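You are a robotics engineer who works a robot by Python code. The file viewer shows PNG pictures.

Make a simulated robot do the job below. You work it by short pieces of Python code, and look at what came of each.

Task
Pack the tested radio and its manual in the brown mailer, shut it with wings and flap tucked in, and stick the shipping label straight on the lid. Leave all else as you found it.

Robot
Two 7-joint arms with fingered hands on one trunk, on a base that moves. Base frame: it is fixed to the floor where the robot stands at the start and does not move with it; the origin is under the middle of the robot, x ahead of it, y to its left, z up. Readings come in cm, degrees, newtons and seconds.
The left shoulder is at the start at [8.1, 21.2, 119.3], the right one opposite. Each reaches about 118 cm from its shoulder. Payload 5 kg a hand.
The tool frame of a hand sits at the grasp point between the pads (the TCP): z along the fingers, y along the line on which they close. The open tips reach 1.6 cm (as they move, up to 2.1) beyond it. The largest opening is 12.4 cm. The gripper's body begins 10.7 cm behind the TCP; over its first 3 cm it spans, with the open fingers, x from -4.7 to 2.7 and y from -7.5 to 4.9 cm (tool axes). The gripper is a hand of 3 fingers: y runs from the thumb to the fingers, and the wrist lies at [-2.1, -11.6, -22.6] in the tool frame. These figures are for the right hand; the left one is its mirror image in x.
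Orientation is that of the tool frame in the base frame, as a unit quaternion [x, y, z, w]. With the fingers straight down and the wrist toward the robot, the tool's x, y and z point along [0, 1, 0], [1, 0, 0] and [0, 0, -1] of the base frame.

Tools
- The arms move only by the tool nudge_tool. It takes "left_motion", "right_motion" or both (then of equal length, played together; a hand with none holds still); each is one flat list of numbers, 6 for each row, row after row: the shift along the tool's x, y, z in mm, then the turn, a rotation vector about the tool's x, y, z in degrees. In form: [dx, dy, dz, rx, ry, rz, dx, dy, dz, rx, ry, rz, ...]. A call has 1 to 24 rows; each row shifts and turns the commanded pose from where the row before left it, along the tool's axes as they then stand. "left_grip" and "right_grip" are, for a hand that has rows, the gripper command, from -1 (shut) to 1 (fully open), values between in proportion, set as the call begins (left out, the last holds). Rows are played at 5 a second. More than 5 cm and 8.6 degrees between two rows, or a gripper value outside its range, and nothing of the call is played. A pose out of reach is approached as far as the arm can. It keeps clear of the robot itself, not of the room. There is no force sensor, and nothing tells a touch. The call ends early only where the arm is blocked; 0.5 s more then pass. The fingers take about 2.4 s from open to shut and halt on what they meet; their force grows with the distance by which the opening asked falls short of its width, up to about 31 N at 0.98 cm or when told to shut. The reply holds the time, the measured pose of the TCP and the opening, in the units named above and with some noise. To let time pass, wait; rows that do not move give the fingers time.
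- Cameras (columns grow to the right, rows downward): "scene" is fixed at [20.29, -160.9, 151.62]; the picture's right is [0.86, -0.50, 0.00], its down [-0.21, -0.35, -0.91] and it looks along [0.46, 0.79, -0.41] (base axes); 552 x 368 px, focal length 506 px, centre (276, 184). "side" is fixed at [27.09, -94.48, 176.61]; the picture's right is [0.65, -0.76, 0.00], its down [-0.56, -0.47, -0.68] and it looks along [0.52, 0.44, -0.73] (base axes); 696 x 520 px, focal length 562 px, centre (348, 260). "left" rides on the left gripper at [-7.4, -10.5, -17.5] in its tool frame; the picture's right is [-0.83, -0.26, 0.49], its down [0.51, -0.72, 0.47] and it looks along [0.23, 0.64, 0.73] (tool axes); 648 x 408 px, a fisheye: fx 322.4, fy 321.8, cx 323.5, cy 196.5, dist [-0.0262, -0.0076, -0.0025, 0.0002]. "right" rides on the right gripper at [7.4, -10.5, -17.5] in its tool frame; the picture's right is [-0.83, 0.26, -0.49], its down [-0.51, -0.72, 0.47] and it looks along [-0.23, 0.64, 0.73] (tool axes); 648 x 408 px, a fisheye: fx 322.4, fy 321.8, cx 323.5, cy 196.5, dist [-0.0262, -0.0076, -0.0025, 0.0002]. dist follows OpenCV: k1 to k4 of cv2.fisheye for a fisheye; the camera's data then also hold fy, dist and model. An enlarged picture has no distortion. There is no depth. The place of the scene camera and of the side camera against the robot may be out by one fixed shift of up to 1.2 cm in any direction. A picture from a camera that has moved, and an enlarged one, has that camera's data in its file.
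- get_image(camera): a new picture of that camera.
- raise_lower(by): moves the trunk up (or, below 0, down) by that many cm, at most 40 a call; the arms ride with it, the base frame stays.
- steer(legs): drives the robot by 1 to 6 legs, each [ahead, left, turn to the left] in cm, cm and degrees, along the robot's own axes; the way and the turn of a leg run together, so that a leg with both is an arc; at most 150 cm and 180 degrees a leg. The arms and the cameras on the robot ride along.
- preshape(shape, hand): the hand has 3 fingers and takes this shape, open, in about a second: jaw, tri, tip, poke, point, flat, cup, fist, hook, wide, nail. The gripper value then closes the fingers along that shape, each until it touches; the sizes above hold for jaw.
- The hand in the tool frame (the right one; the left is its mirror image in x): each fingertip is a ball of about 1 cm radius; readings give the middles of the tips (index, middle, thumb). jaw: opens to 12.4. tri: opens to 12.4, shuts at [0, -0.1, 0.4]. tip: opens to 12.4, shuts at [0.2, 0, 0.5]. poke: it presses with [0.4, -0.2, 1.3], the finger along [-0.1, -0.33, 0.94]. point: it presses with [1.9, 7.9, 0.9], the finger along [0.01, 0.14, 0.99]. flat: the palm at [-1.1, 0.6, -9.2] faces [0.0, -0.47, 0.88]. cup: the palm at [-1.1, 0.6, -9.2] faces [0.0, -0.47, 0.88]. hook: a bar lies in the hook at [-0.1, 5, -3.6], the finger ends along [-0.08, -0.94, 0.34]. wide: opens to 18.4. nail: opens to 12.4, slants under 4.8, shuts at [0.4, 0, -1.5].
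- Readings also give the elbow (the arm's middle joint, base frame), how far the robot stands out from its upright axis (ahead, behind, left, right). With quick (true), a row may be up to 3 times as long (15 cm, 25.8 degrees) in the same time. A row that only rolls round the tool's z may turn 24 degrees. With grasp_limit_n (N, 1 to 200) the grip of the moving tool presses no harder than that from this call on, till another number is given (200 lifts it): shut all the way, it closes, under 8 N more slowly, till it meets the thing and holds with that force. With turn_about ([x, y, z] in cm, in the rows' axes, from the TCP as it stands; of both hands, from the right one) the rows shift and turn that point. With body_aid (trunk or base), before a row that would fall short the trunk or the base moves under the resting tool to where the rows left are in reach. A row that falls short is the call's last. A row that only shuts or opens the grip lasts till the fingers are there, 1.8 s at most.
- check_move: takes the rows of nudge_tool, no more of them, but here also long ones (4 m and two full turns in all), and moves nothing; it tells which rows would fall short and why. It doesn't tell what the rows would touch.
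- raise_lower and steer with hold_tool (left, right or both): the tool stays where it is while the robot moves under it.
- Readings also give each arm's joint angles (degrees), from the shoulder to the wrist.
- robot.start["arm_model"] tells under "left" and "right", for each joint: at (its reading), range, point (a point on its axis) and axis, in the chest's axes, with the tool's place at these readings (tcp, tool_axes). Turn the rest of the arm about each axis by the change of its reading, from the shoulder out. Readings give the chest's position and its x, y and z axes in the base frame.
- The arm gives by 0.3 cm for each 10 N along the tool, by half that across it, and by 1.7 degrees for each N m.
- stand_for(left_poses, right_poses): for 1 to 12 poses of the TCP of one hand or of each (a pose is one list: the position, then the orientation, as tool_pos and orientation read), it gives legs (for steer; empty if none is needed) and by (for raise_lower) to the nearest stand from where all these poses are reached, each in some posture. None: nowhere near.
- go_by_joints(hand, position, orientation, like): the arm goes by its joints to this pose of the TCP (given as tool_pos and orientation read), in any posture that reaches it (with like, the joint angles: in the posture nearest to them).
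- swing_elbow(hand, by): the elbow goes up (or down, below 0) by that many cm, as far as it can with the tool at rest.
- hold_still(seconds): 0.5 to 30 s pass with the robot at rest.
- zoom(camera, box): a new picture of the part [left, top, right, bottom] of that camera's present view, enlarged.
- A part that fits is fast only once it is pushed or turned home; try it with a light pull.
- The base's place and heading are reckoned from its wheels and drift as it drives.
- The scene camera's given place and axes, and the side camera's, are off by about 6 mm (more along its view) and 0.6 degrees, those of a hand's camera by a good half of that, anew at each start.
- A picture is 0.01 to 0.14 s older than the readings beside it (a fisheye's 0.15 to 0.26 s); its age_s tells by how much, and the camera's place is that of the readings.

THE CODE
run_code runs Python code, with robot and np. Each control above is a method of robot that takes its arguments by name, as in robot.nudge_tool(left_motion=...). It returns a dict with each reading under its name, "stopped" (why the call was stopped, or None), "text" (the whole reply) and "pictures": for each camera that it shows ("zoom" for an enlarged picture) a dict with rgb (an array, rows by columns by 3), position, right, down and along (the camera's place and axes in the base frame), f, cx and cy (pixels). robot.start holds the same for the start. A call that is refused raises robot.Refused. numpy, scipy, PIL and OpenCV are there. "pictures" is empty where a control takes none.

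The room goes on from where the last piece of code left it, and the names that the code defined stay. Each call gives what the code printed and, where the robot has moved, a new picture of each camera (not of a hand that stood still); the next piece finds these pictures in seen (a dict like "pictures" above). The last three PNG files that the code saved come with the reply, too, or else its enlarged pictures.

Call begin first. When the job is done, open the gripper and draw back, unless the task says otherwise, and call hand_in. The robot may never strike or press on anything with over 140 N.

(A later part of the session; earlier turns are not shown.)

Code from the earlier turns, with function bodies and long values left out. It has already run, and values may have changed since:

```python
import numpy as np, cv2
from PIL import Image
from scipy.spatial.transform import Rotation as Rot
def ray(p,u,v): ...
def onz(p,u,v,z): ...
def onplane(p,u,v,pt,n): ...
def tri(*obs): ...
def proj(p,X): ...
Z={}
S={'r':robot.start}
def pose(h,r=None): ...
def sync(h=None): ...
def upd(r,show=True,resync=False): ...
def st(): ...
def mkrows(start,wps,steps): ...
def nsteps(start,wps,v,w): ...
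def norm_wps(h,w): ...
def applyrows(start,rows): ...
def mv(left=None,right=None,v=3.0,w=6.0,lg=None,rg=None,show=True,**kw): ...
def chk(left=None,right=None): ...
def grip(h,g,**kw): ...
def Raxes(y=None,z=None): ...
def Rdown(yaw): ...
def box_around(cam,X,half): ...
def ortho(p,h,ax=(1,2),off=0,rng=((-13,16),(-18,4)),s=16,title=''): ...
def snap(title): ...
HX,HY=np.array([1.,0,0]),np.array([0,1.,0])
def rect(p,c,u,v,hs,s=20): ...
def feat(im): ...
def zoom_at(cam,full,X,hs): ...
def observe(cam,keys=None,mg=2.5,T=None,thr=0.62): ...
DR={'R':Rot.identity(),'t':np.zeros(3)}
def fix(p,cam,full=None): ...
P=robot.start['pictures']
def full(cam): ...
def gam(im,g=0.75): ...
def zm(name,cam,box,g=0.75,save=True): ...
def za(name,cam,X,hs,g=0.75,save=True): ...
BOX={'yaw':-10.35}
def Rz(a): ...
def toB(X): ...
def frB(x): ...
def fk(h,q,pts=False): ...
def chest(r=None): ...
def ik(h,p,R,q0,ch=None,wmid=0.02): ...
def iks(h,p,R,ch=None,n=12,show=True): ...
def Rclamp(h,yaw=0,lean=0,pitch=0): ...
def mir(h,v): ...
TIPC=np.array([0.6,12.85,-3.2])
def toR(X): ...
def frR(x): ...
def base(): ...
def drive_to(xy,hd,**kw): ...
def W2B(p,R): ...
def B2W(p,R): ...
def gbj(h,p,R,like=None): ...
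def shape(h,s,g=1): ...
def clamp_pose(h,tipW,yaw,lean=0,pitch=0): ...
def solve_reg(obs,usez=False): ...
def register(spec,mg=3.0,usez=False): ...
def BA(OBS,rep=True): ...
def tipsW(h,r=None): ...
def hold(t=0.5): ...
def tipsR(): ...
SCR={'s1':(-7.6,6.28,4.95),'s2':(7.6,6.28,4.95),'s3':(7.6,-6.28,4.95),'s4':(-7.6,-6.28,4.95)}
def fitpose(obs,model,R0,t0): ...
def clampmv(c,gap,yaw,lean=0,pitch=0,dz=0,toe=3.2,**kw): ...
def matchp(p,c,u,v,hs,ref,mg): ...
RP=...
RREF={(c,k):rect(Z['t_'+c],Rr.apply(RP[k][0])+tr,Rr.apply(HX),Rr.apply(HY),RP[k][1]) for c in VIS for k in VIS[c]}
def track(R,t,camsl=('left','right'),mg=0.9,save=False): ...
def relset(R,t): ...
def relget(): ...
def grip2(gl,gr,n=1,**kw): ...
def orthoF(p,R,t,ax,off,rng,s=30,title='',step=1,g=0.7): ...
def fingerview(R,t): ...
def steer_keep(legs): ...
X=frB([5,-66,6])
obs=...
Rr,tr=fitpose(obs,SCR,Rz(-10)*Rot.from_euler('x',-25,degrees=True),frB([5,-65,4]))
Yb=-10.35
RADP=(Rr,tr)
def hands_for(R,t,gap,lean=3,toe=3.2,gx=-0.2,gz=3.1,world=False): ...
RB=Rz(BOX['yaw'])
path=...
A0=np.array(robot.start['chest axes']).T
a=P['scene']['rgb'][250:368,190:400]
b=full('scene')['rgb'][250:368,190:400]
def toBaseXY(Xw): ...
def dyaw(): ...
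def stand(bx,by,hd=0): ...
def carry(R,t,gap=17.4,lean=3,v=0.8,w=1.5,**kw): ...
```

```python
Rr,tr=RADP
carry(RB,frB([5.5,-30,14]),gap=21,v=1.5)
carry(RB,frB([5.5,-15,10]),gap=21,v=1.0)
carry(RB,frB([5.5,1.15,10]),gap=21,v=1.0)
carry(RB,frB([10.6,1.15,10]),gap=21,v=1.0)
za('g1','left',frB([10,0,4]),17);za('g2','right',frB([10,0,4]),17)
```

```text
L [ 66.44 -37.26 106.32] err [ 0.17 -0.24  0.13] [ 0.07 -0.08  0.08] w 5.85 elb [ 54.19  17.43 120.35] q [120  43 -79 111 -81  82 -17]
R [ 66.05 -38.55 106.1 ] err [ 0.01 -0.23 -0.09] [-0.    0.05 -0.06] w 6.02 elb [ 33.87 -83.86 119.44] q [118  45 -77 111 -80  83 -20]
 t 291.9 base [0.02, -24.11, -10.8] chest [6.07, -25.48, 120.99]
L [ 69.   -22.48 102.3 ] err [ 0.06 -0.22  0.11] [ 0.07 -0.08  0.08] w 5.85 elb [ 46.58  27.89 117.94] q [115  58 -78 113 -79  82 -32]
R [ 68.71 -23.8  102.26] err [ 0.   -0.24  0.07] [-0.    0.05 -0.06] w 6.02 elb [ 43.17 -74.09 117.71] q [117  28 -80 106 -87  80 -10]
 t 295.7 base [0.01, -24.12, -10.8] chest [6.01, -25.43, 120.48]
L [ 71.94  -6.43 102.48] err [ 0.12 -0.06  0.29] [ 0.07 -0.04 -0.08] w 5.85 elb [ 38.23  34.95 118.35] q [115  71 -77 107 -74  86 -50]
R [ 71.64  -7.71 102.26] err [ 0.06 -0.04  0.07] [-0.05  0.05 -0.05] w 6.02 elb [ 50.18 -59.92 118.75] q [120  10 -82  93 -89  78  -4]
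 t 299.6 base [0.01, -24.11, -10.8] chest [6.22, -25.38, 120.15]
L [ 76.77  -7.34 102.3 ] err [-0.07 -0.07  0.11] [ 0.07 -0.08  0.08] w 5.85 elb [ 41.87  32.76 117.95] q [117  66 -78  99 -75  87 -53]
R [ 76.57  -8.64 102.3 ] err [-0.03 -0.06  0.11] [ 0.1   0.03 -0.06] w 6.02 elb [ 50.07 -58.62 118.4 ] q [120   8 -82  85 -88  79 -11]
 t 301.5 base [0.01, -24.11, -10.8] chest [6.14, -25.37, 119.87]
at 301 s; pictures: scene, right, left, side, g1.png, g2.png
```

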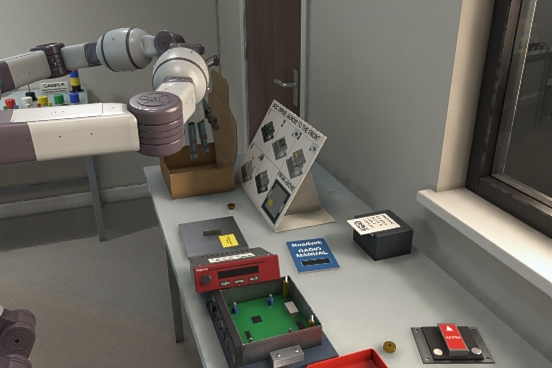

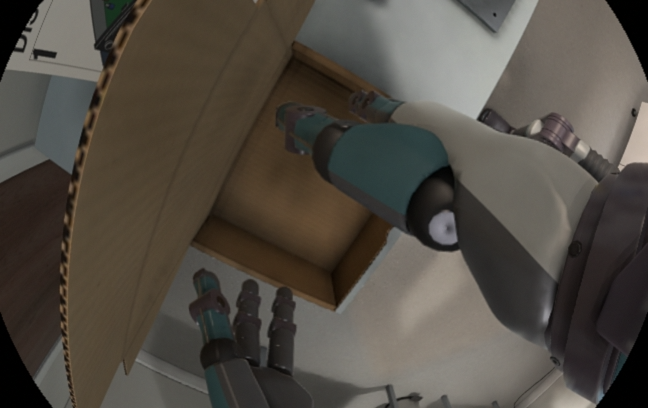

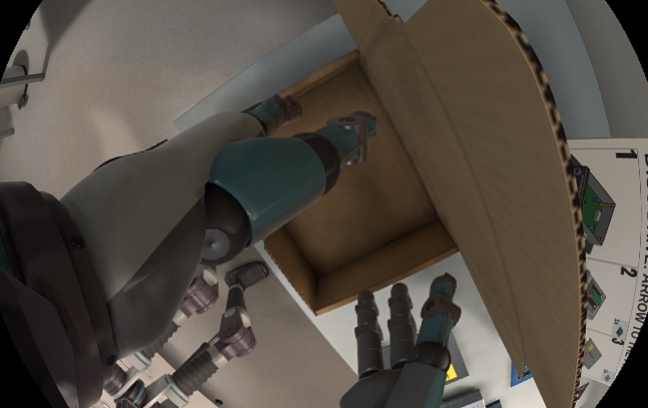

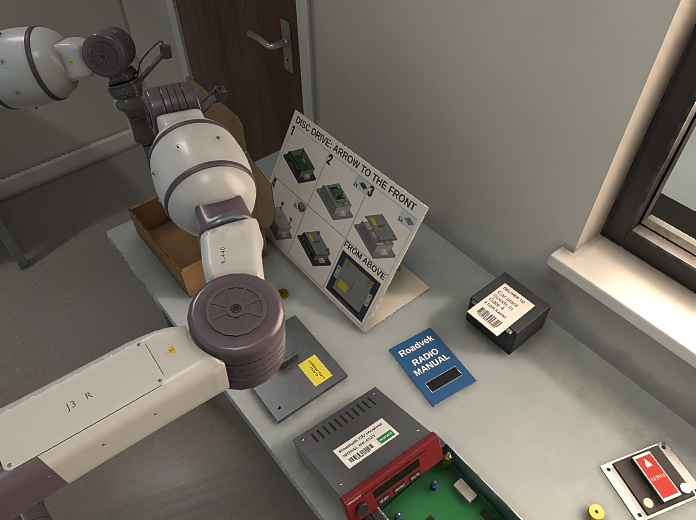

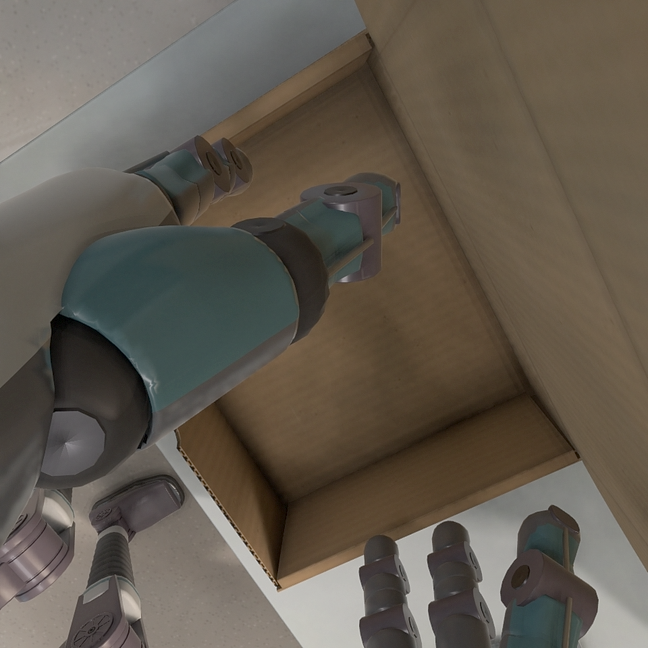

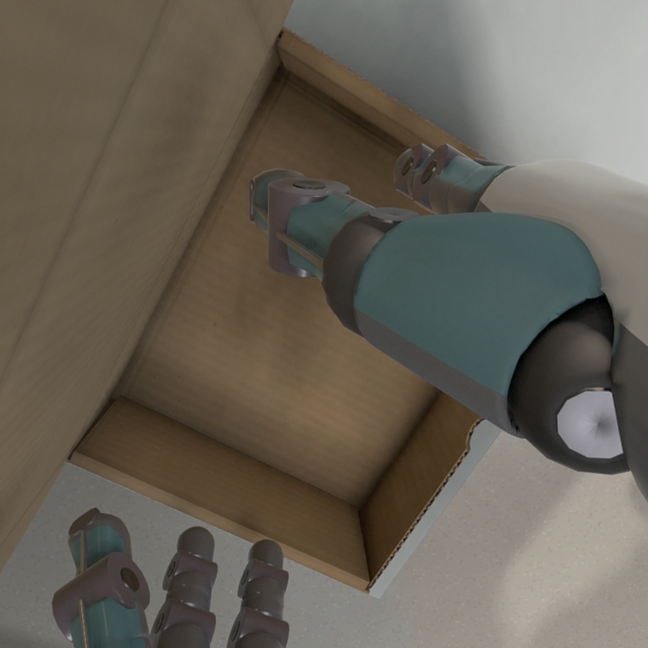

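```python
for n,v in dict(BRo=[(g1,580,459),(g2,283,29)],BLo=[(g1,367,31),(g2,68,461)],fBR=[(g1,529,394),(g2,283,76)]).items(): 
    X_,e=tri(*v);print(n,toB(X_),e)
print('FRo',toB(onz(g1,279,591,88.45)),'FLo',toB(onz(g2,368,592,88.45)),'fFR',toB(onz(g1,286,505,80.45)),'fFL',toB(onz(g2,360,509,80.45)),'fBL',toB(onz(g2,120,397,80.45)))
carry(RB,frB([5.5,1.15,10]),gap=21,v=1.5,show=False)
carry(RB,frB([5.5,-30,10]),gap=21,v=1.0,show=False)
carry(RB,frB([5.5,-45,14]),gap=21,v=1.0)
carry(RB,frB([5.5,-62,16]),gap=22,v=1.0)
carry(Rr,tr+Rr.apply([0,0,9]),gap=22,v=1.0)
Rr,tr=track(Rr,tr,('side','left','right'),save=True)
```

```text
BRo [ 20.23 -13.02   8.27] [0.06 0.06]
BLo [20.17 12.86  8.49] [0.07 0.07]
fBR [ 19.79 -11.61   1.42] [0. 0.]
FRo [ -0.1  -13.07   8.25] FLo [-0.09 12.93  8.25] fFR [  0.38 -12.04   0.25] fFL [ 0.31 11.99  0.25] fBL [19.83 12.12  0.25]
L [ 63.66 -51.86 105.91] err [ 0.06 -0.08 -0.28] [ 0.07 -0.04 -0.08] w 5.85 elb [ 58.59   3.91 120.79] q [122  26 -80 104 -84  81  -8]
R [ 63.2  -53.27 106.31] err [-0.17 -0.19  0.12] [ 0.1   0.03 -0.06] w 6.02 elb [ 23.69 -90.04 118.38] q [117  59 -74 111 -76  87 -34]
 t 315.3 base [0.01, -24.11, -10.8] chest [6.09, -25.41, 120.12]
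L [ 60.91 -68.27 107.94] err [ 0.24 -0.25 -0.25] [ 0.17 -0.04 -0.08] w 5.85 elb [ 58.88 -12.2  123.01] q [124   6 -82  88 -85  80  -4]
R [ 60.05 -70.57 108.14] err [-0.2  -0.26 -0.05] [ 0.1   0.03 -0.06] w 6.02 elb [ 13.55 -93.6  119.16] q [116  71 -71 102 -72  94 -53]
 t 319.5 base [0.01, -24.12, -10.8] chest [6.08, -25.33, 120.27]
L [ 62.4  -63.18 102.19] err [ 0.07 -0.15 -0.1 ] [-0.12 -0.07  0.03] w 5.85 elb [ 58.78   0.04 110.68] q [109  21 -77  99 -88  60 -16]
R [ 61.7  -65.07 103.33] err [-0.1   0.03  0.13] [ 0.53 -0.05  0.02] w 6.02 elb [ 22.09 -90.94 119.57] q [121  61 -78 110 -89 103 -35]
 t 323.7 base [0.01, -24.11, -10.8] chest [6.17, -25.47, 120.01]
['ss1', 'la', 'lb', 'rs1', 'rs2'] rms 0.11377217715671821 t [ 59.97 -70.86  82.74] ypr [-15.11  -0.6  -16.58]
   left [[1.88, 11.05, 11.7], [-2.08, 10.81, 10.17]]
   right [[1.81, -10.67, 14.35], [-2.06, -11.03, 12.97]]
at 324 s; pictures: scene, right, left, side, t_side.png, t_left.png, t_right.png
```

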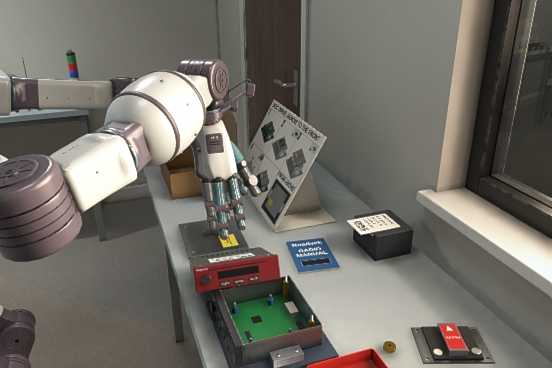

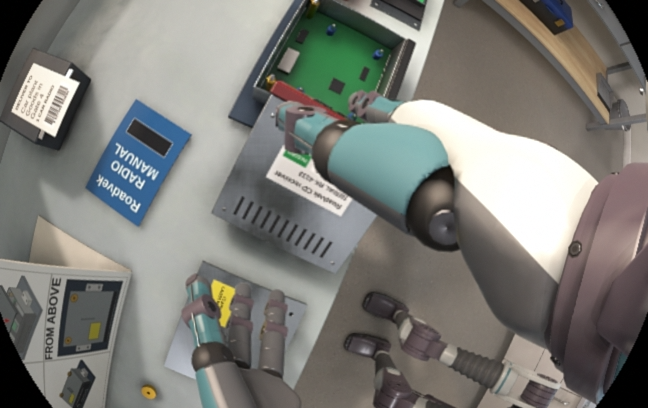

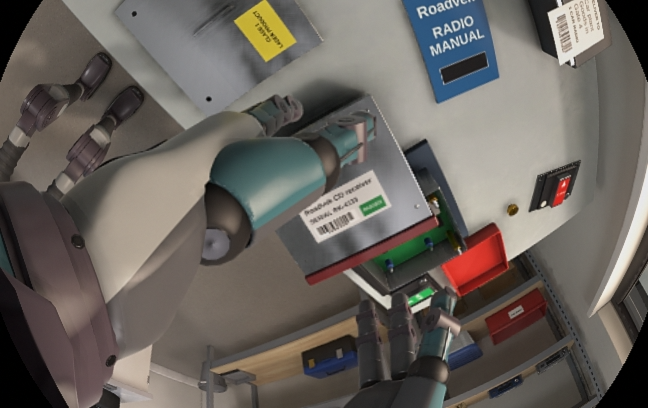

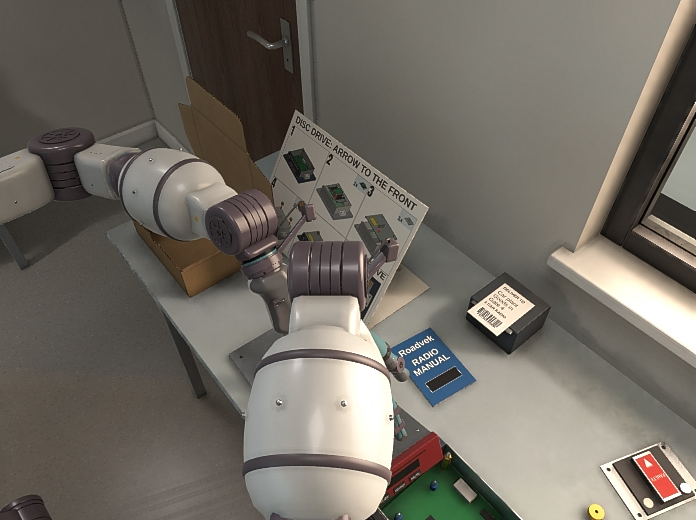

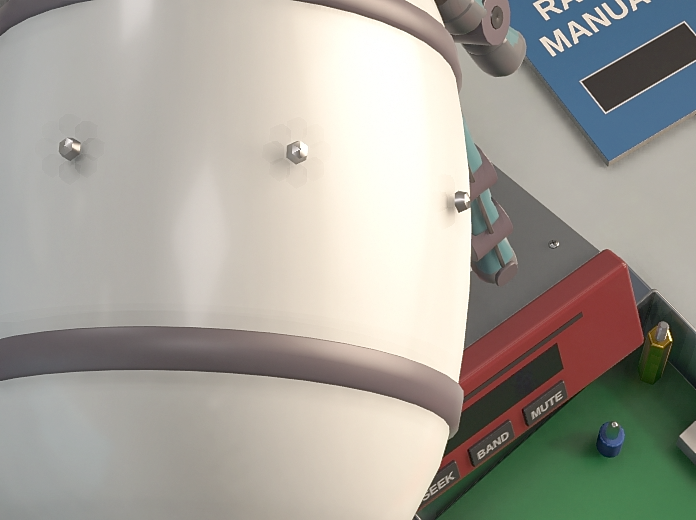

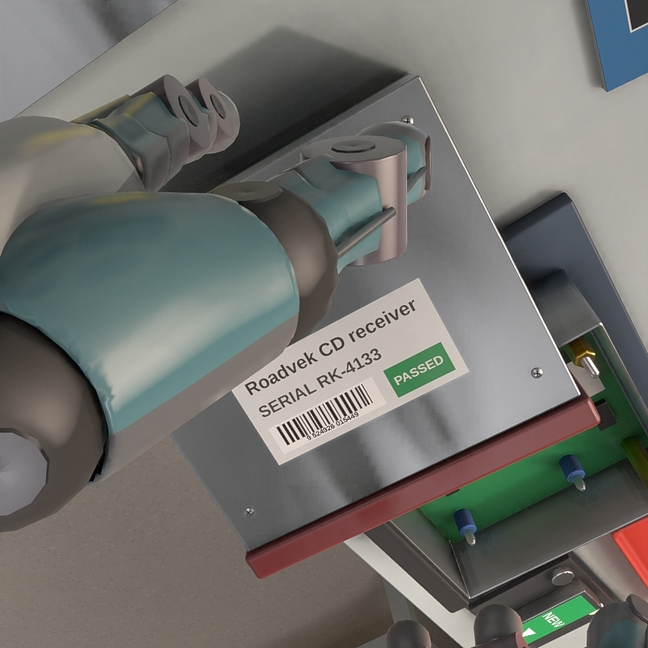

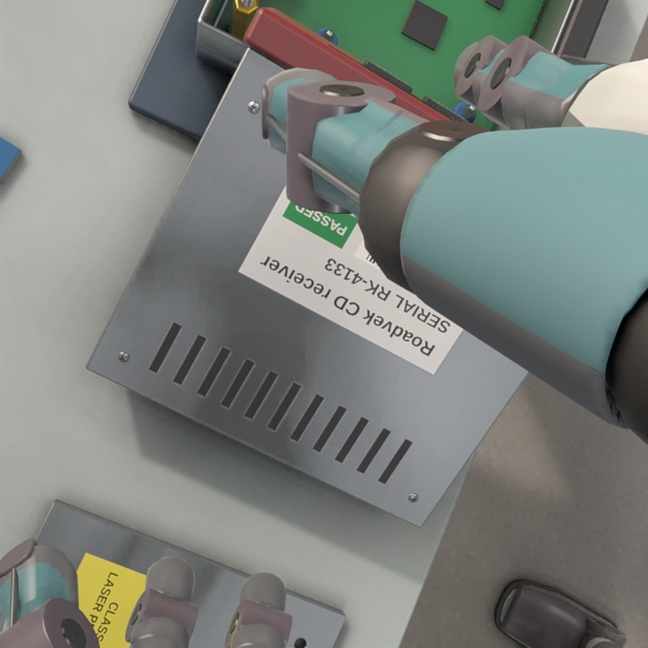

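```python
obs=[('s2',t_left,407,121),('s3',t_left,537,373),('s4',t_left,249,512),('s3',t_right,253,107),('s2',t_right,124,356),('s1',t_right,413,497),('s3',t_side,554,244)]
Rr,tr=fitpose(obs,SCR,*RADP);RADP=(Rr,tr)
def tipsRad():
    for h in('left','right'): print('  ',h,Rr.inv().apply(tipsW(h)-tr)[:2].round(2).tolist())
carry(Rr,tr+Rr.apply([0,0,4]),gap=21.8,lean=2,v=0.8,show=False);tipsRad()
carry(Rr,tr+Rr.apply([0,0,-0.1]),gap=21.8,lean=2,v=0.6);tipsRad()
carry(Rr,tr+Rr.apply([0,0,-0.1]),gap=19.0,lean=2,v=0.25);tipsRad()
R_,t_=track(Rr,tr,save=True)
```

```text
rms 0.05605477961743951 t [ 59.87 -71.14  83.21] ypr [-14.46  -0.14 -24.04]
   left [[1.96, 9.53, 7.35], [-2.0, 9.55, 5.79]]
   right [[1.45, -12.09, 7.64], [-2.42, -12.26, 6.21]]
L [ 61.38 -67.04  93.86] err [ 0.09 -0.16 -0.14] [-0.29  0.03  0.06] w 5.85 elb [ 58.44  -3.17 106.01] q [105  17 -81  96 -92  55 -16]
R [ 60.68 -68.65  94.87] err [-0.19 -0.16  0.12] [ 0.41 -0.04  0.07] w 6.02 elb [ 19.62 -92.13 117.37] q [117  65 -83 111 -95  97 -38]
 t 328.1 base [0.01, -24.11, -10.8] chest [6.23, -25.46, 119.48]
   left [[1.95, 9.63, 3.51], [-2.0, 9.65, 1.94]]
   right [[1.53, -12.22, 3.64], [-2.34, -12.39, 2.21]]
L [ 60.99 -68.34  94.41] err [ 0.02 -0.22 -0.16] [ 0.02 -0.09  0.13] w 6.01 elb [ 58.34  -4.39 106.59] q [106  15 -81  95 -93  55 -16]
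R [ 60.93 -67.46  94.34] err [-0.26 -0.21  0.17] [ 0.32  0.12 -0.02] w 6.02 elb [ 20.23 -91.81 117.14] q [117  64 -83 111 -95  97 -37]
 t 329.7 base [0.01, -24.11, -10.8] chest [6.25, -25.46, 119.47]
   left [[1.85, 8.38, 3.49], [-2.04, 8.43, 2.01]]
   right [[1.57, -10.94, 3.68], [-2.37, -11.13, 2.23]]
['la', 'lb', 'rs1'] rms 5.749472425465527e-05 t [ 59.91 -71.26  83.16] ypr [-14.14  -0.56 -24.74]
   left [[1.82, 8.41, 3.66], [-2.08, 8.49, 2.22]]
   right [[1.5, -10.91, 3.62], [-2.45, -11.08, 2.21]]
at 330 s; pictures: scene, right, left, side, t_left.png, t_right.png
```

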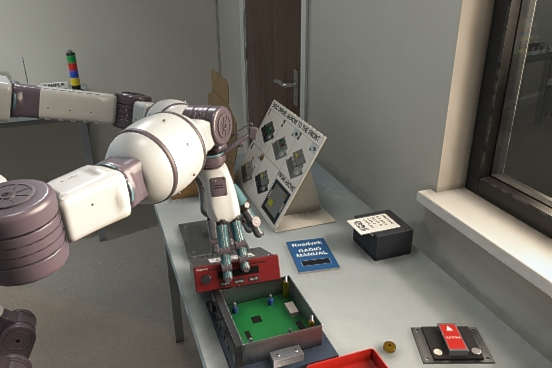

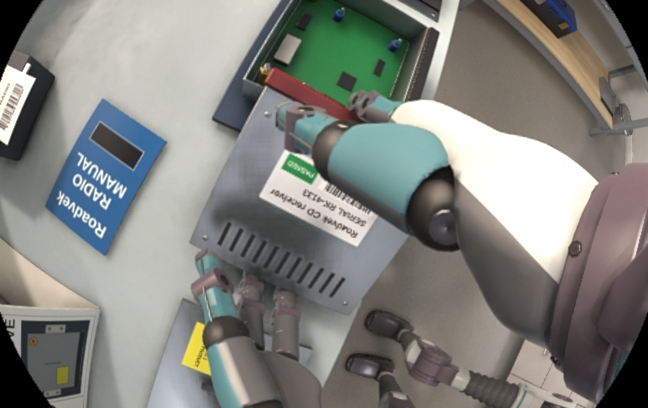

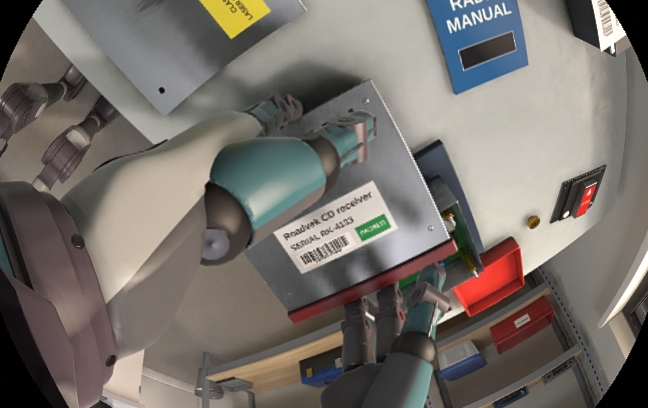

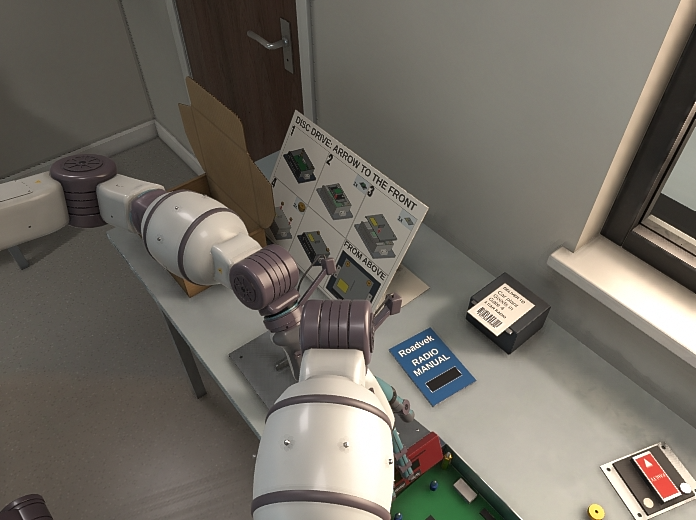

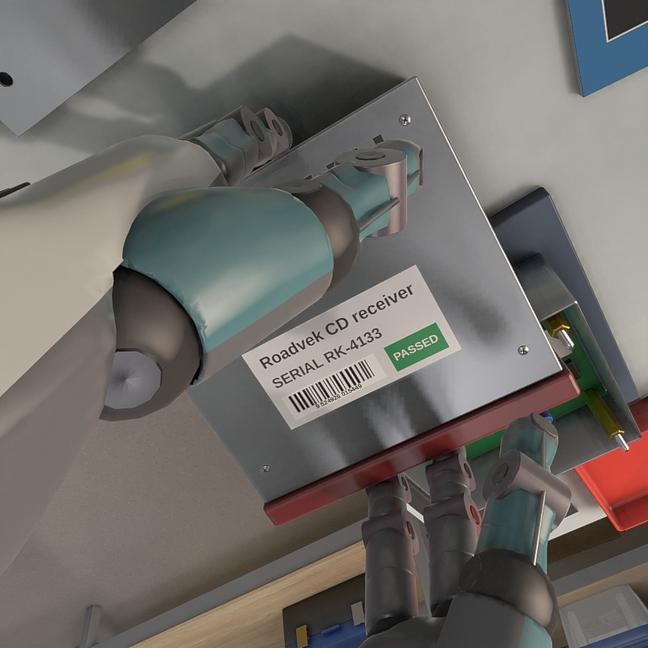

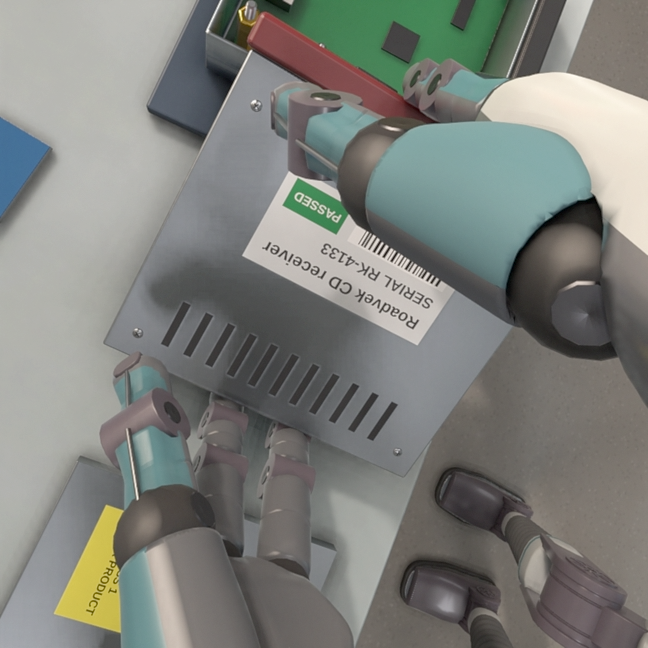

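```python
up=Rr.apply([0,0,0.1])
carry(Rr,tr+up,gap=18.8,lean=2,v=0.2,show=False)
grip2(0.4,0.4,2);tipsRad()
carry(Rr,tr+up,gap=17.2,lean=3,v=0.2,show=False)
grip2(-0.2,-0.2,3);tipsRad()
za('t_left','left',Rr.apply([0,0,5])+tr,13);za('t_right','right',Rr.apply([0,0,5])+tr,13)
```

```text
L [ 61.52 -67.54  93.9 ] err [ 0.55  0.58 -0.9 ] [ 2.92 -0.64  0.32] w 5.64 elb [ 58.8   -4.41 107.48] q [107  16 -82  94 -93  57 -15]
R [ 60.83 -68.08  94.36] err [-0.41 -1.    0.04] [-1.86  0.68 -0.46] w 4.71 elb [ 20.68 -91.63 117.18] q [117  63 -84 111 -96  99 -36]
 t 336.3 base [0.01, -24.11, -10.8] chest [6.22, -25.63, 119.47]
   left [[2.16, 8.1, 3.93], [-1.79, 8.24, 2.43]]
   right [[1.52, -10.9, 3.89], [-2.35, -10.75, 2.44]]
L [ 61.64 -67.72  94.05] err [ 0.81  0.91 -1.17] [ 4.06 -0.84  0.13] w 5.89 elb [ 58.57  -4.69 107.69] q [107  15 -82  94 -93  58 -15]
R [ 60.88 -67.86  94.5 ] err [-0.51 -1.42  0.29] [-2.77  1.07 -0.83] w 4.91 elb [ 20.62 -91.51 117.31] q [117  63 -84 111 -96  99 -35]
 t 343.4 base [0.01, -24.11, -10.8] chest [6.23, -25.64, 119.47]
   left [[2.29, 8.2, 4.03], [-1.49, 8.45, 2.67]]
   right [[1.28, -10.65, 4.09], [-2.42, -10.67, 2.79]]
at 344 s; pictures: scene, right, left, side, t_left.png, t_right.png
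```

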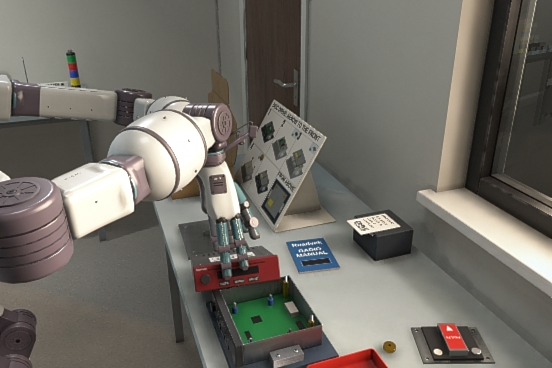

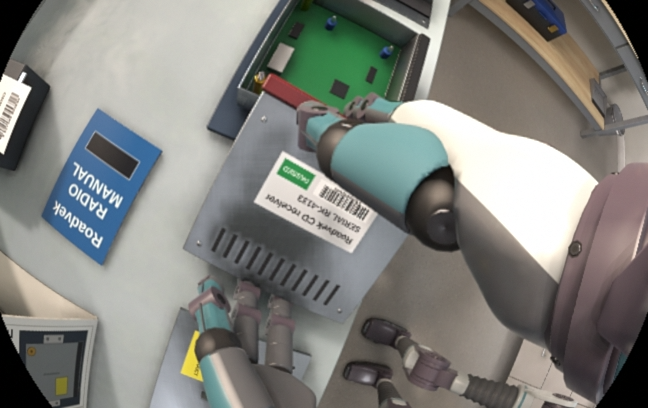

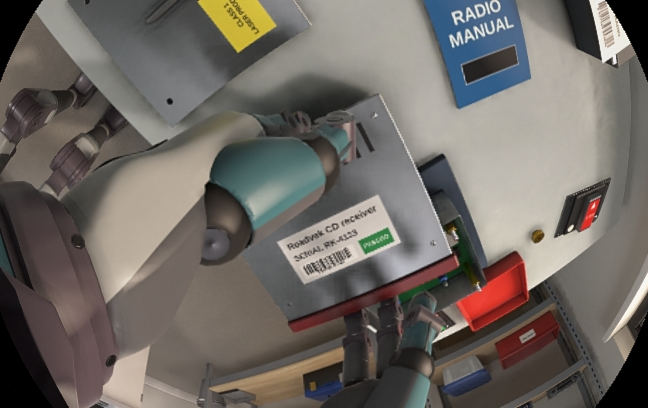

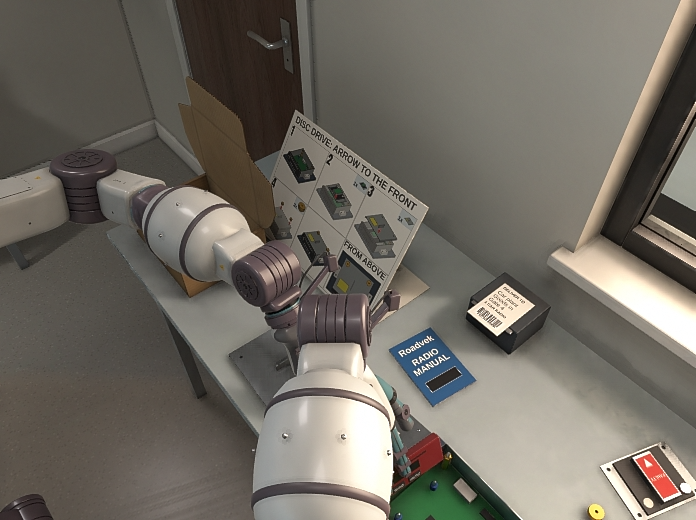

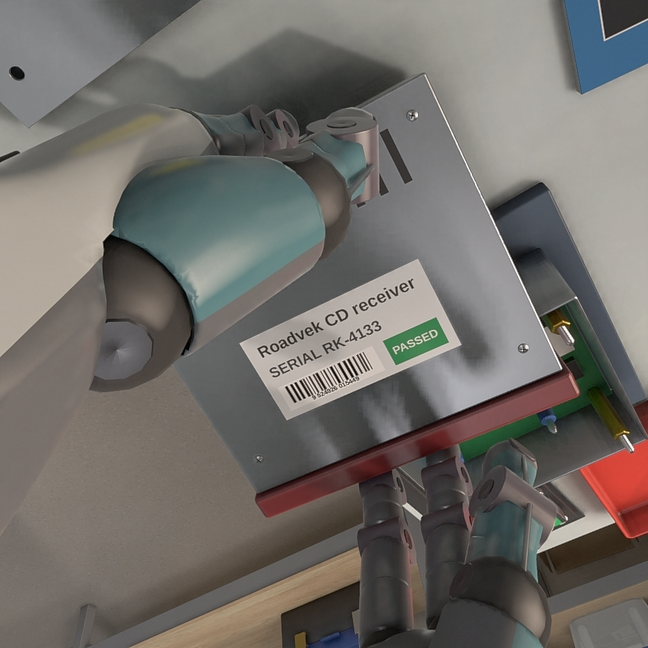

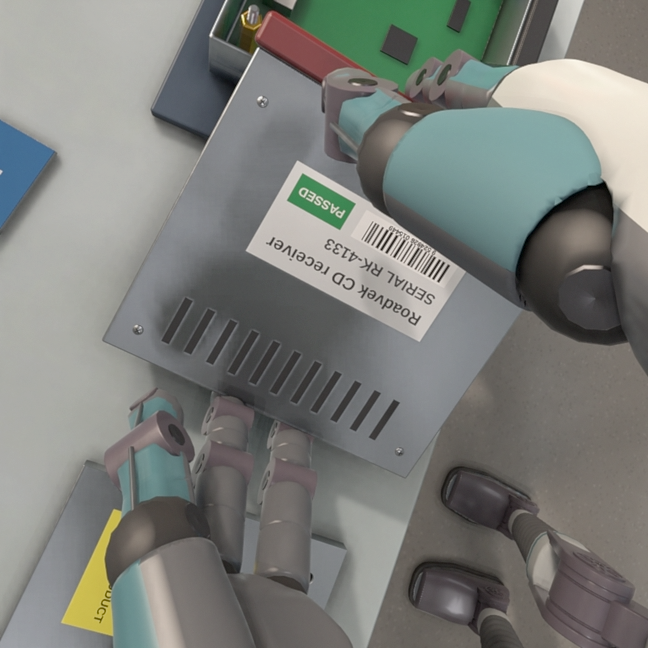

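```python
print(S['r']['left_fingertips'],S['r']['right_fingertips'])
obs=[('s2',t_left,412,116),('s3',t_left,523,348),('s4',t_left,259,458),('s3',t_right,262,102),('s2',t_right,138,330),('s1',t_right,399,451)]
Rr,tr=fitpose(obs,SCR,*RADP);tipsRad()
RP['a2']=((-2.2,-0.9,4.95),0.9);RP['v1']=((-6.0,5.0,4.95),1.6);RP['v2']=((6.1,5.0,4.95),1.6);RP['b2']=((2.9,-3.4,4.95),1.1)
VIS={'left':['a','b','s2','s3','s4'],'right':['s1','s2','s3','v1','v2','b2']}
RREF.update({(c,k):rect(Z['t_'+c],Rr.apply(RP[k][0])+tr,Rr.apply(HX),Rr.apply(HY),RP[k][1]) for c in VIS for k in VIS[c]})
relset(Rr,tr)
Rc_,tc_=RADP[0],RADP[1]+up
carry(Rc_,tc_+[0,0,2.0],gap=17.2,v=0.3);hold(2)
Rr,tr=track(*relget(),mg=0.7);relset(Rr,tr)
hold(6);st()
Rr,tr=track(*relget(),mg=0.7,save=True);relset(Rr,tr)
print(S['r']['left_fingertips'],S['r']['right_fingertips'])
```

```text
[[-2.5, 11.39, -2.51], [1.26, 12.75, -2.05], [-5.64, 5.74, -4.68]] [[2.35, 11.57, -2.72], [-1.33, 12.79, -2.13], [5.56, 5.73, -4.54]]
rms 0.03897205290500175 t [ 60.03 -71.06  83.26] ypr [-16.15  -0.46 -22.11]
   left [[1.88, 8.3, 3.68], [-1.9, 8.39, 2.29]]
   right [[1.43, -10.56, 4.36], [-2.26, -10.73, 3.04]]
L [ 61.71 -67.62  96.  ] err [ 0.88  1.01 -1.22] [ 3.9  -0.84  0.3 ] w 5.89 elb [ 58.72  -4.76 108.42] q [108  15 -81  95 -92  59 -14]
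R [ 60.96 -67.82  96.42] err [-0.43 -1.38  0.21] [-2.76  1.15 -0.69] w 4.9 elb [ 20.78 -91.26 117.4 ] q [118  63 -82 111 -95 101 -36]
 t 348.0 base [0.01, -24.11, -10.8] chest [6.23, -25.65, 119.47]
['la', 'lb', 'ls2', 'ls3', 'ls4', 'rs1', 'rs2', 'rs3', 'rv1', 'rv2', 'rb2'] rms 0.06944913243606012 t [ 60.19 -71.14  85.16] ypr [-15.81  -0.25 -22.22]
   left [[1.78, 8.38, 3.8], [-1.99, 8.49, 2.4]]
   right [[1.26, -10.5, 4.4], [-2.43, -10.64, 3.08]]
L [ 61.7  -67.61  96.02] err [ 0.87  1.02 -1.2 ] [ 3.89 -0.93  0.37] w 5.89 elb [ 58.72  -4.76 108.42] q [108  15 -81  95 -92  59 -14]
R [ 60.96 -67.82  96.42] err [-0.43 -1.38  0.21] [-2.76  1.15 -0.69] w 4.9 elb [ 20.78 -91.26 117.4 ] q [118  63 -82 111 -95 101 -36]
 t 356.6 base [0.01, -24.11, -10.8] chest [6.23, -25.64, 119.47]
['la', 'lb', 'ls2', 'ls3', 'ls4', 'rs1', 'rs2', 'rs3', 'rv1', 'rv2', 'rb2'] rms 0.05897946741878379 t [ 60.18 -71.14  85.16] ypr [-15.82  -0.22 -22.25]
   left [[1.8, 8.39, 3.81], [-1.97, 8.5, 2.4]]
   right [[1.27, -10.49, 4.39], [-2.42, -10.64, 3.07]]
[[-2.5, 11.39, -2.51], [1.26, 12.75, -2.05], [-5.64, 5.74, -4.68]] [[2.35, 11.57, -2.72], [-1.33, 12.79, -2.13], [5.56, 5.73, -4.54]]
at 358 s; pictures: scene, right, left, side, t_left.png, t_right.png
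```

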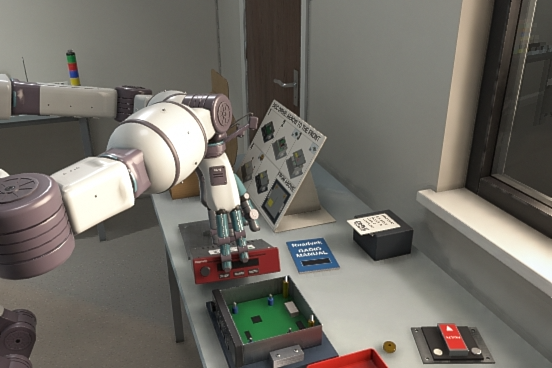

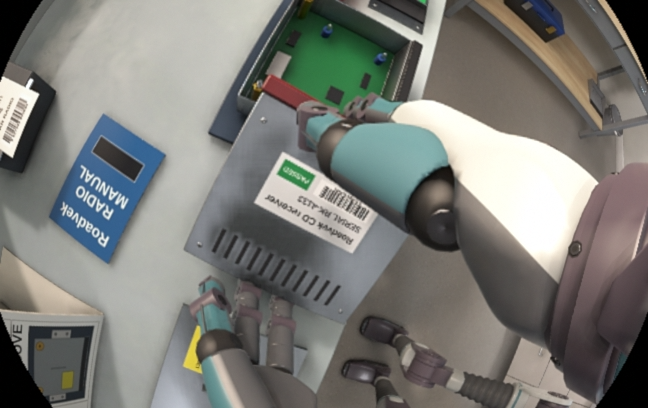

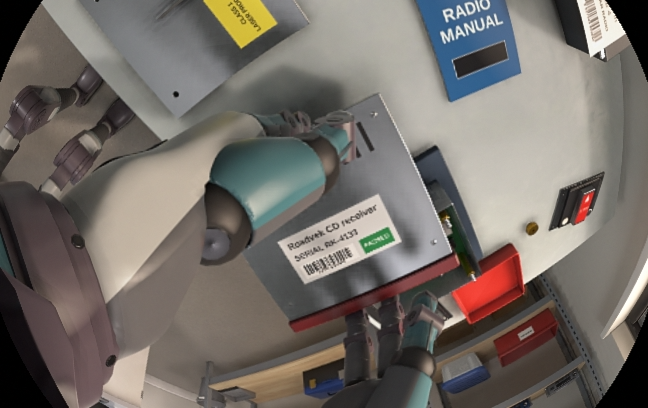

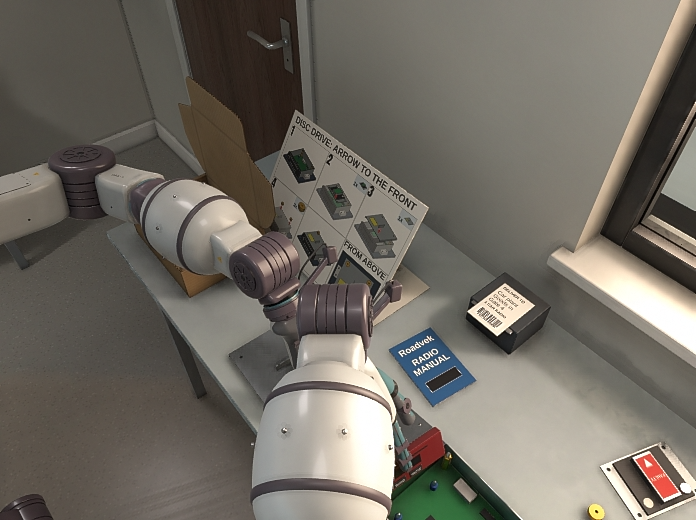

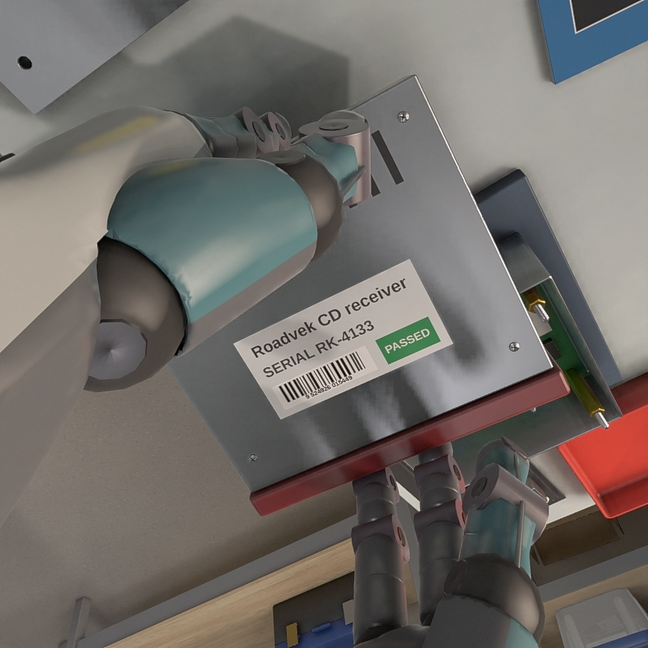

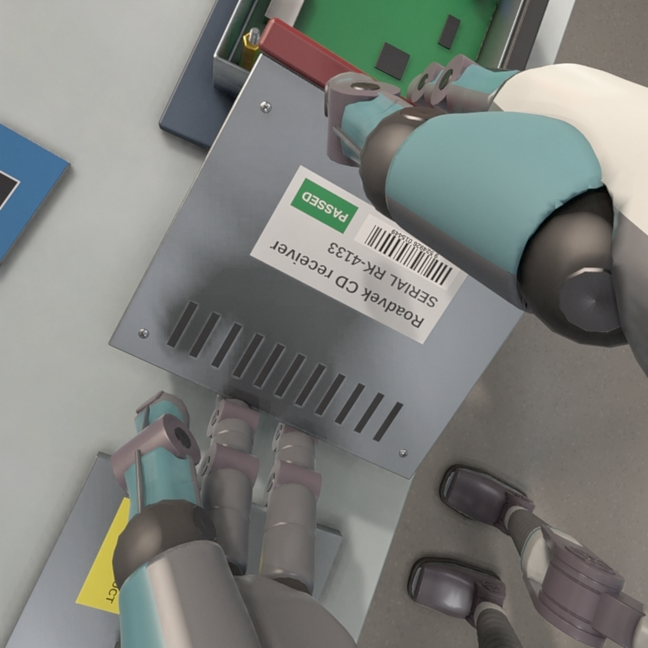

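```python
NOM=[Rc_,tc_+[0,0,2.0]]
def rigid(R,t,v=0.8,w=1.2,gap=17.2,lean=3,show=True):
    R0,t0=NOM;rv=(R0.inv()*R).as_rotvec()
    n=max(1,int(np.ceil(max(np.linalg.norm(t-t0)/v,np.degrees(np.linalg.norm(rv))/w))))
    L=[];Rt=[]
    for i in range(1,n+1):
        H=hands_for(R0*Rot.from_rotvec(rv*i/n),t0+(t-t0)*i/n,gap,lean);L.append(H['left']);Rt.append(H['right'])
    r=mv(left=L,right=Rt,v=4,w=8,show=show);NOM[:]=[R,t];return r
def rcheck(save=False):
    global Rr,tr
    Rr,tr=track(*relget(),mg=0.7,save=save);relset(Rr,tr);print('   box frame',toB(tr),(RB.inv()*Rr).as_euler('ZYX',degrees=True))
rigid(RB*Rot.from_euler('x',-1.5,degrees=True),frB([7.0,-62,9.0]),v=0.5);rcheck()
rigid(NOM[0],frB([7.0,-45,9.0]));rcheck()
rigid(NOM[0],frB([7.0,-28,10.0]));rcheck(True)
```

```text
L [ 62.55 -69.21 100.6 ] err [ 0.78  1.12 -0.64] [ 3.85 -0.48  0.33] w 5.89 elb [ 59.15 -13.71 119.38] q [122   5 -85  85 -88  78  -5]
R [ 61.76 -69.47 100.91] err [-0.45 -1.57 -0.27] [-3.2   1.22 -1.04] w 4.97 elb [ 15.72 -92.96 117.22] q [116  69 -77 104 -78  90 -51]
 t 364.2 base [0.01, -24.12, -10.8] chest [6.25, -25.67, 119.44]
['la', 'lb', 'ls2', 'rs1', 'rs3', 'rv1', 'rv2', 'rb2'] rms 0.07551501926154033 t [ 62.02 -68.33  89.25] ypr [-12.1    0.14   1.39]
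   left [[1.79, 8.37, 3.44], [-1.99, 8.42, 2.07]]
   right [[1.45, -10.54, 4.55], [-2.32, -10.63, 3.15]]
   box frame [  7.21 -62.16   9.05] [-1.75  0.14  1.39]
L [ 65.47 -52.5  100.84] err [ 0.67  1.11 -0.4 ] [ 3.73 -0.69  0.19] w 5.9 elb [ 59.34   2.82 118.83] q [121  24 -84 101 -86  80  -9]
R [ 65.   -52.93 100.88] err [-0.24 -1.76 -0.3 ] [-3.37  1.14 -1.09] w 5.0 elb [ 25.74 -89.22 117.32] q [118  56 -78 110 -81  87 -32]
 t 369.5 base [0.01, -24.11, -10.8] chest [6.33, -25.45, 119.31]
['la', 'lb', 'ls2', 'rs1', 'rs3', 'rv1', 'rv2', 'rb2'] rms 0.09478776366664039 t [ 65.03 -51.74  89.26] ypr [-11.24   0.86   1.17]
   left [[1.84, 8.42, 3.73], [-1.92, 8.55, 2.29]]
   right [[1.51, -10.6, 4.52], [-2.36, -10.72, 3.19]]
   box frame [  7.19 -45.3    9.06] [-0.89  0.86  1.17]
L [ 68.16 -35.55 101.98] err [ 0.34  1.33 -0.26] [ 3.63 -0.61  0.54] w 5.93 elb [ 54.08  17.89 118.1 ] q [120  43 -81 110 -82  82 -19]
R [ 68.22 -35.95 101.98] err [-0.04 -1.51 -0.2 ] [-3.35  1.28 -0.63] w 5.0 elb [ 37.65 -81.02 118.06] q [120  39 -80 108 -83  86 -17]
 t 374.9 base [0.01, -24.11, -10.8] chest [6.33, -25.42, 119.26]
['la', 'lb', 'ls2', 'ls3', 'rs1', 'rs3', 'rv1', 'rv2', 'rb2'] rms 0.07284190535925626 t [ 67.99 -34.81  90.38] ypr [-9.6   0.5   2.47]
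   left [[1.84, 8.55, 3.58], [-1.97, 8.6, 2.11]]
   right [[1.55, -10.43, 4.73], [-2.23, -10.55, 3.29]]
   box frame [  7.07 -28.12  10.18] [0.75 0.5  2.47]
at 376 s; pictures: scene, right, left, side, t_left.png, t_right.png
```

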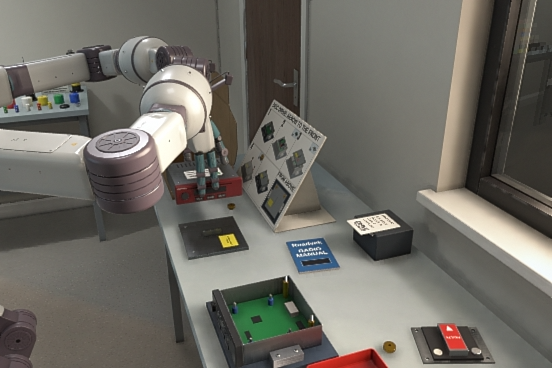

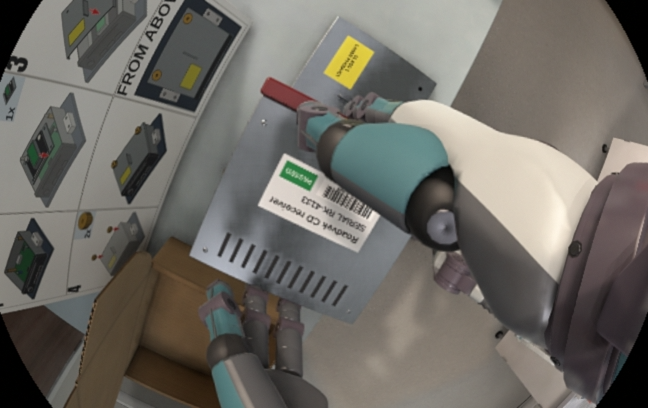

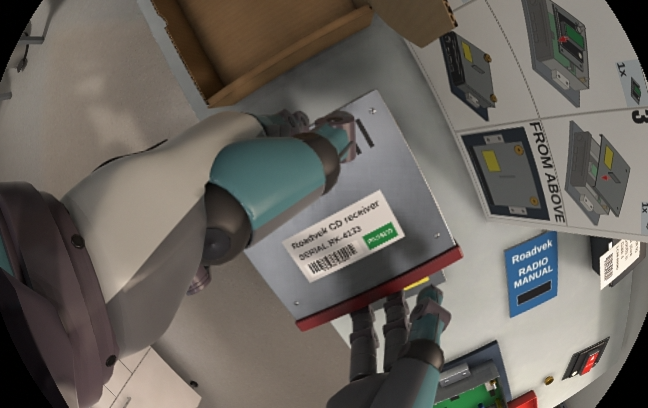

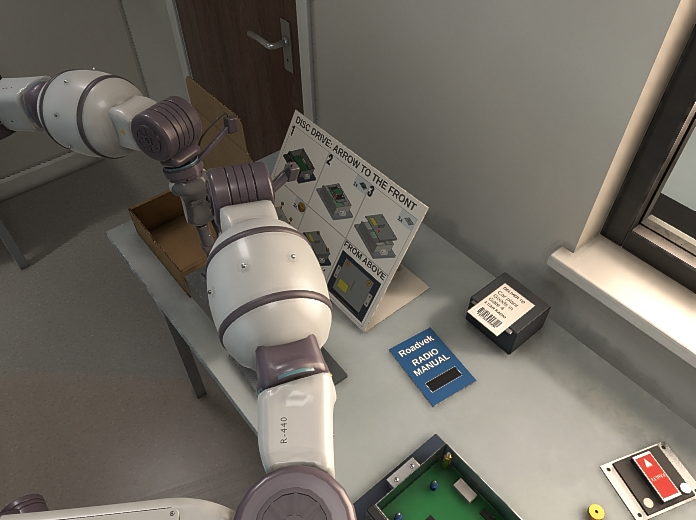

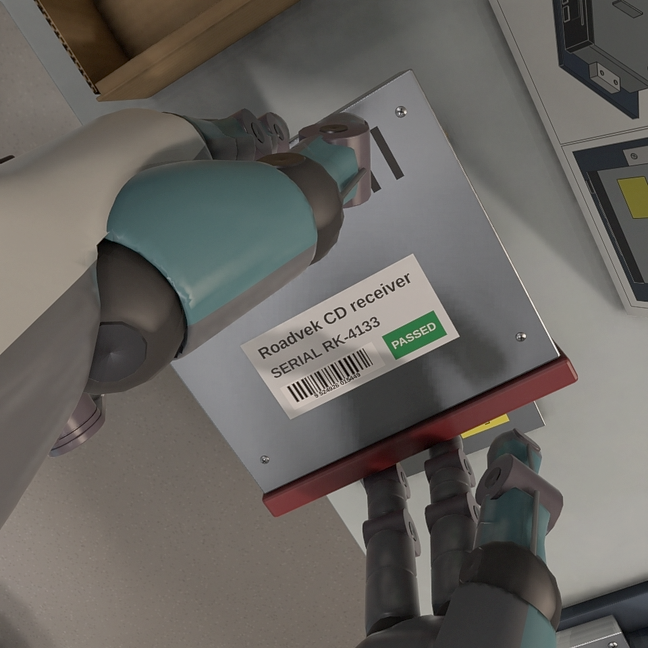

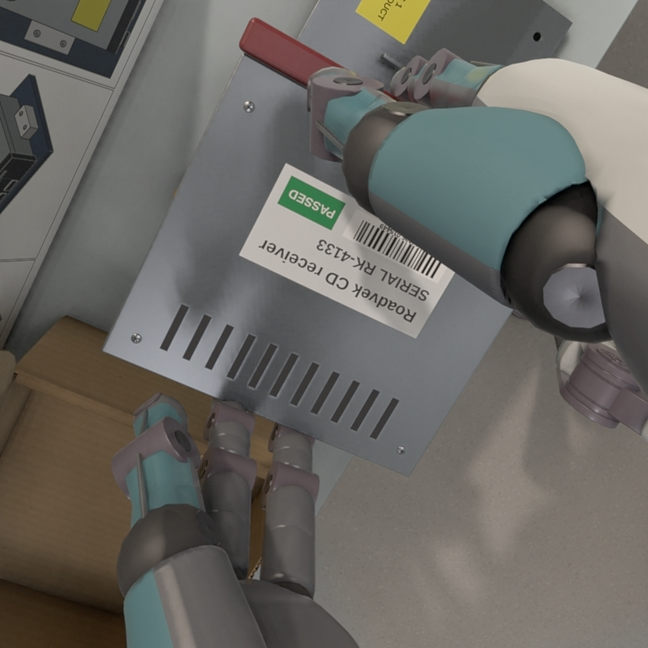

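```python
RN=RB*Rot.from_euler('ZX',[-0.8,-3.3],degrees=True)
rigid(RN,frB([8.0,-10,10.0]));
rigid(RN,frB([9.6,1.15,9.8]));rcheck(True)
```

```text
L [ 72.41 -17.78 102.04] err [ 0.35  1.18 -0.26] [ 3.83 -0.67  0.98] w 5.94 elb [ 45.44  29.2  117.73] q [118  61 -79 108 -77  84 -39]
R [ 72.48 -18.05 102.15] err [-0.05 -1.51 -0.01] [-3.51  0.79 -0.56] w 4.99 elb [ 48.04 -65.99 119.83] q [123  17 -83  96 -86  85  -8]
 t 382.8 base [0.02, -24.11, -10.8] chest [6.27, -25.43, 119.24]
L [ 75.8   -7.   101.75] err [ 0.18  1.27 -0.35] [ 3.33 -0.48  1.02] w 5.92 elb [ 41.09  33.13 117.46] q [115  67 -76 101 -76  87 -52]
R [ 76.27  -7.52 101.85] err [ 0.18 -1.67 -0.11] [-3.36  0.77 -0.57] w 5.0 elb [ 51.18 -55.46 120.38] q [122   4 -84  82 -88  84  -8]
 t 386.2 base [0.01, -24.11, -10.8] chest [6.44, -25.38, 119.65]
['la', 'lb', 'ls3', 'rv1', 'rv2', 'rb2'] rms 0.07027409454349197 t [75.72 -6.76 90.25] ypr [-7.91  2.18 -2.31]
   left [[1.83, 8.35, 3.83], [-1.9, 8.55, 2.13]]
   right [[1.36, -10.64, 4.27], [-2.38, -10.55, 2.62]]
   box frame [ 9.63  0.87 10.05] [ 2.44  2.18 -2.31]
at 387 s; pictures: scene, right, left, side, t_left.png, t_right.png
```

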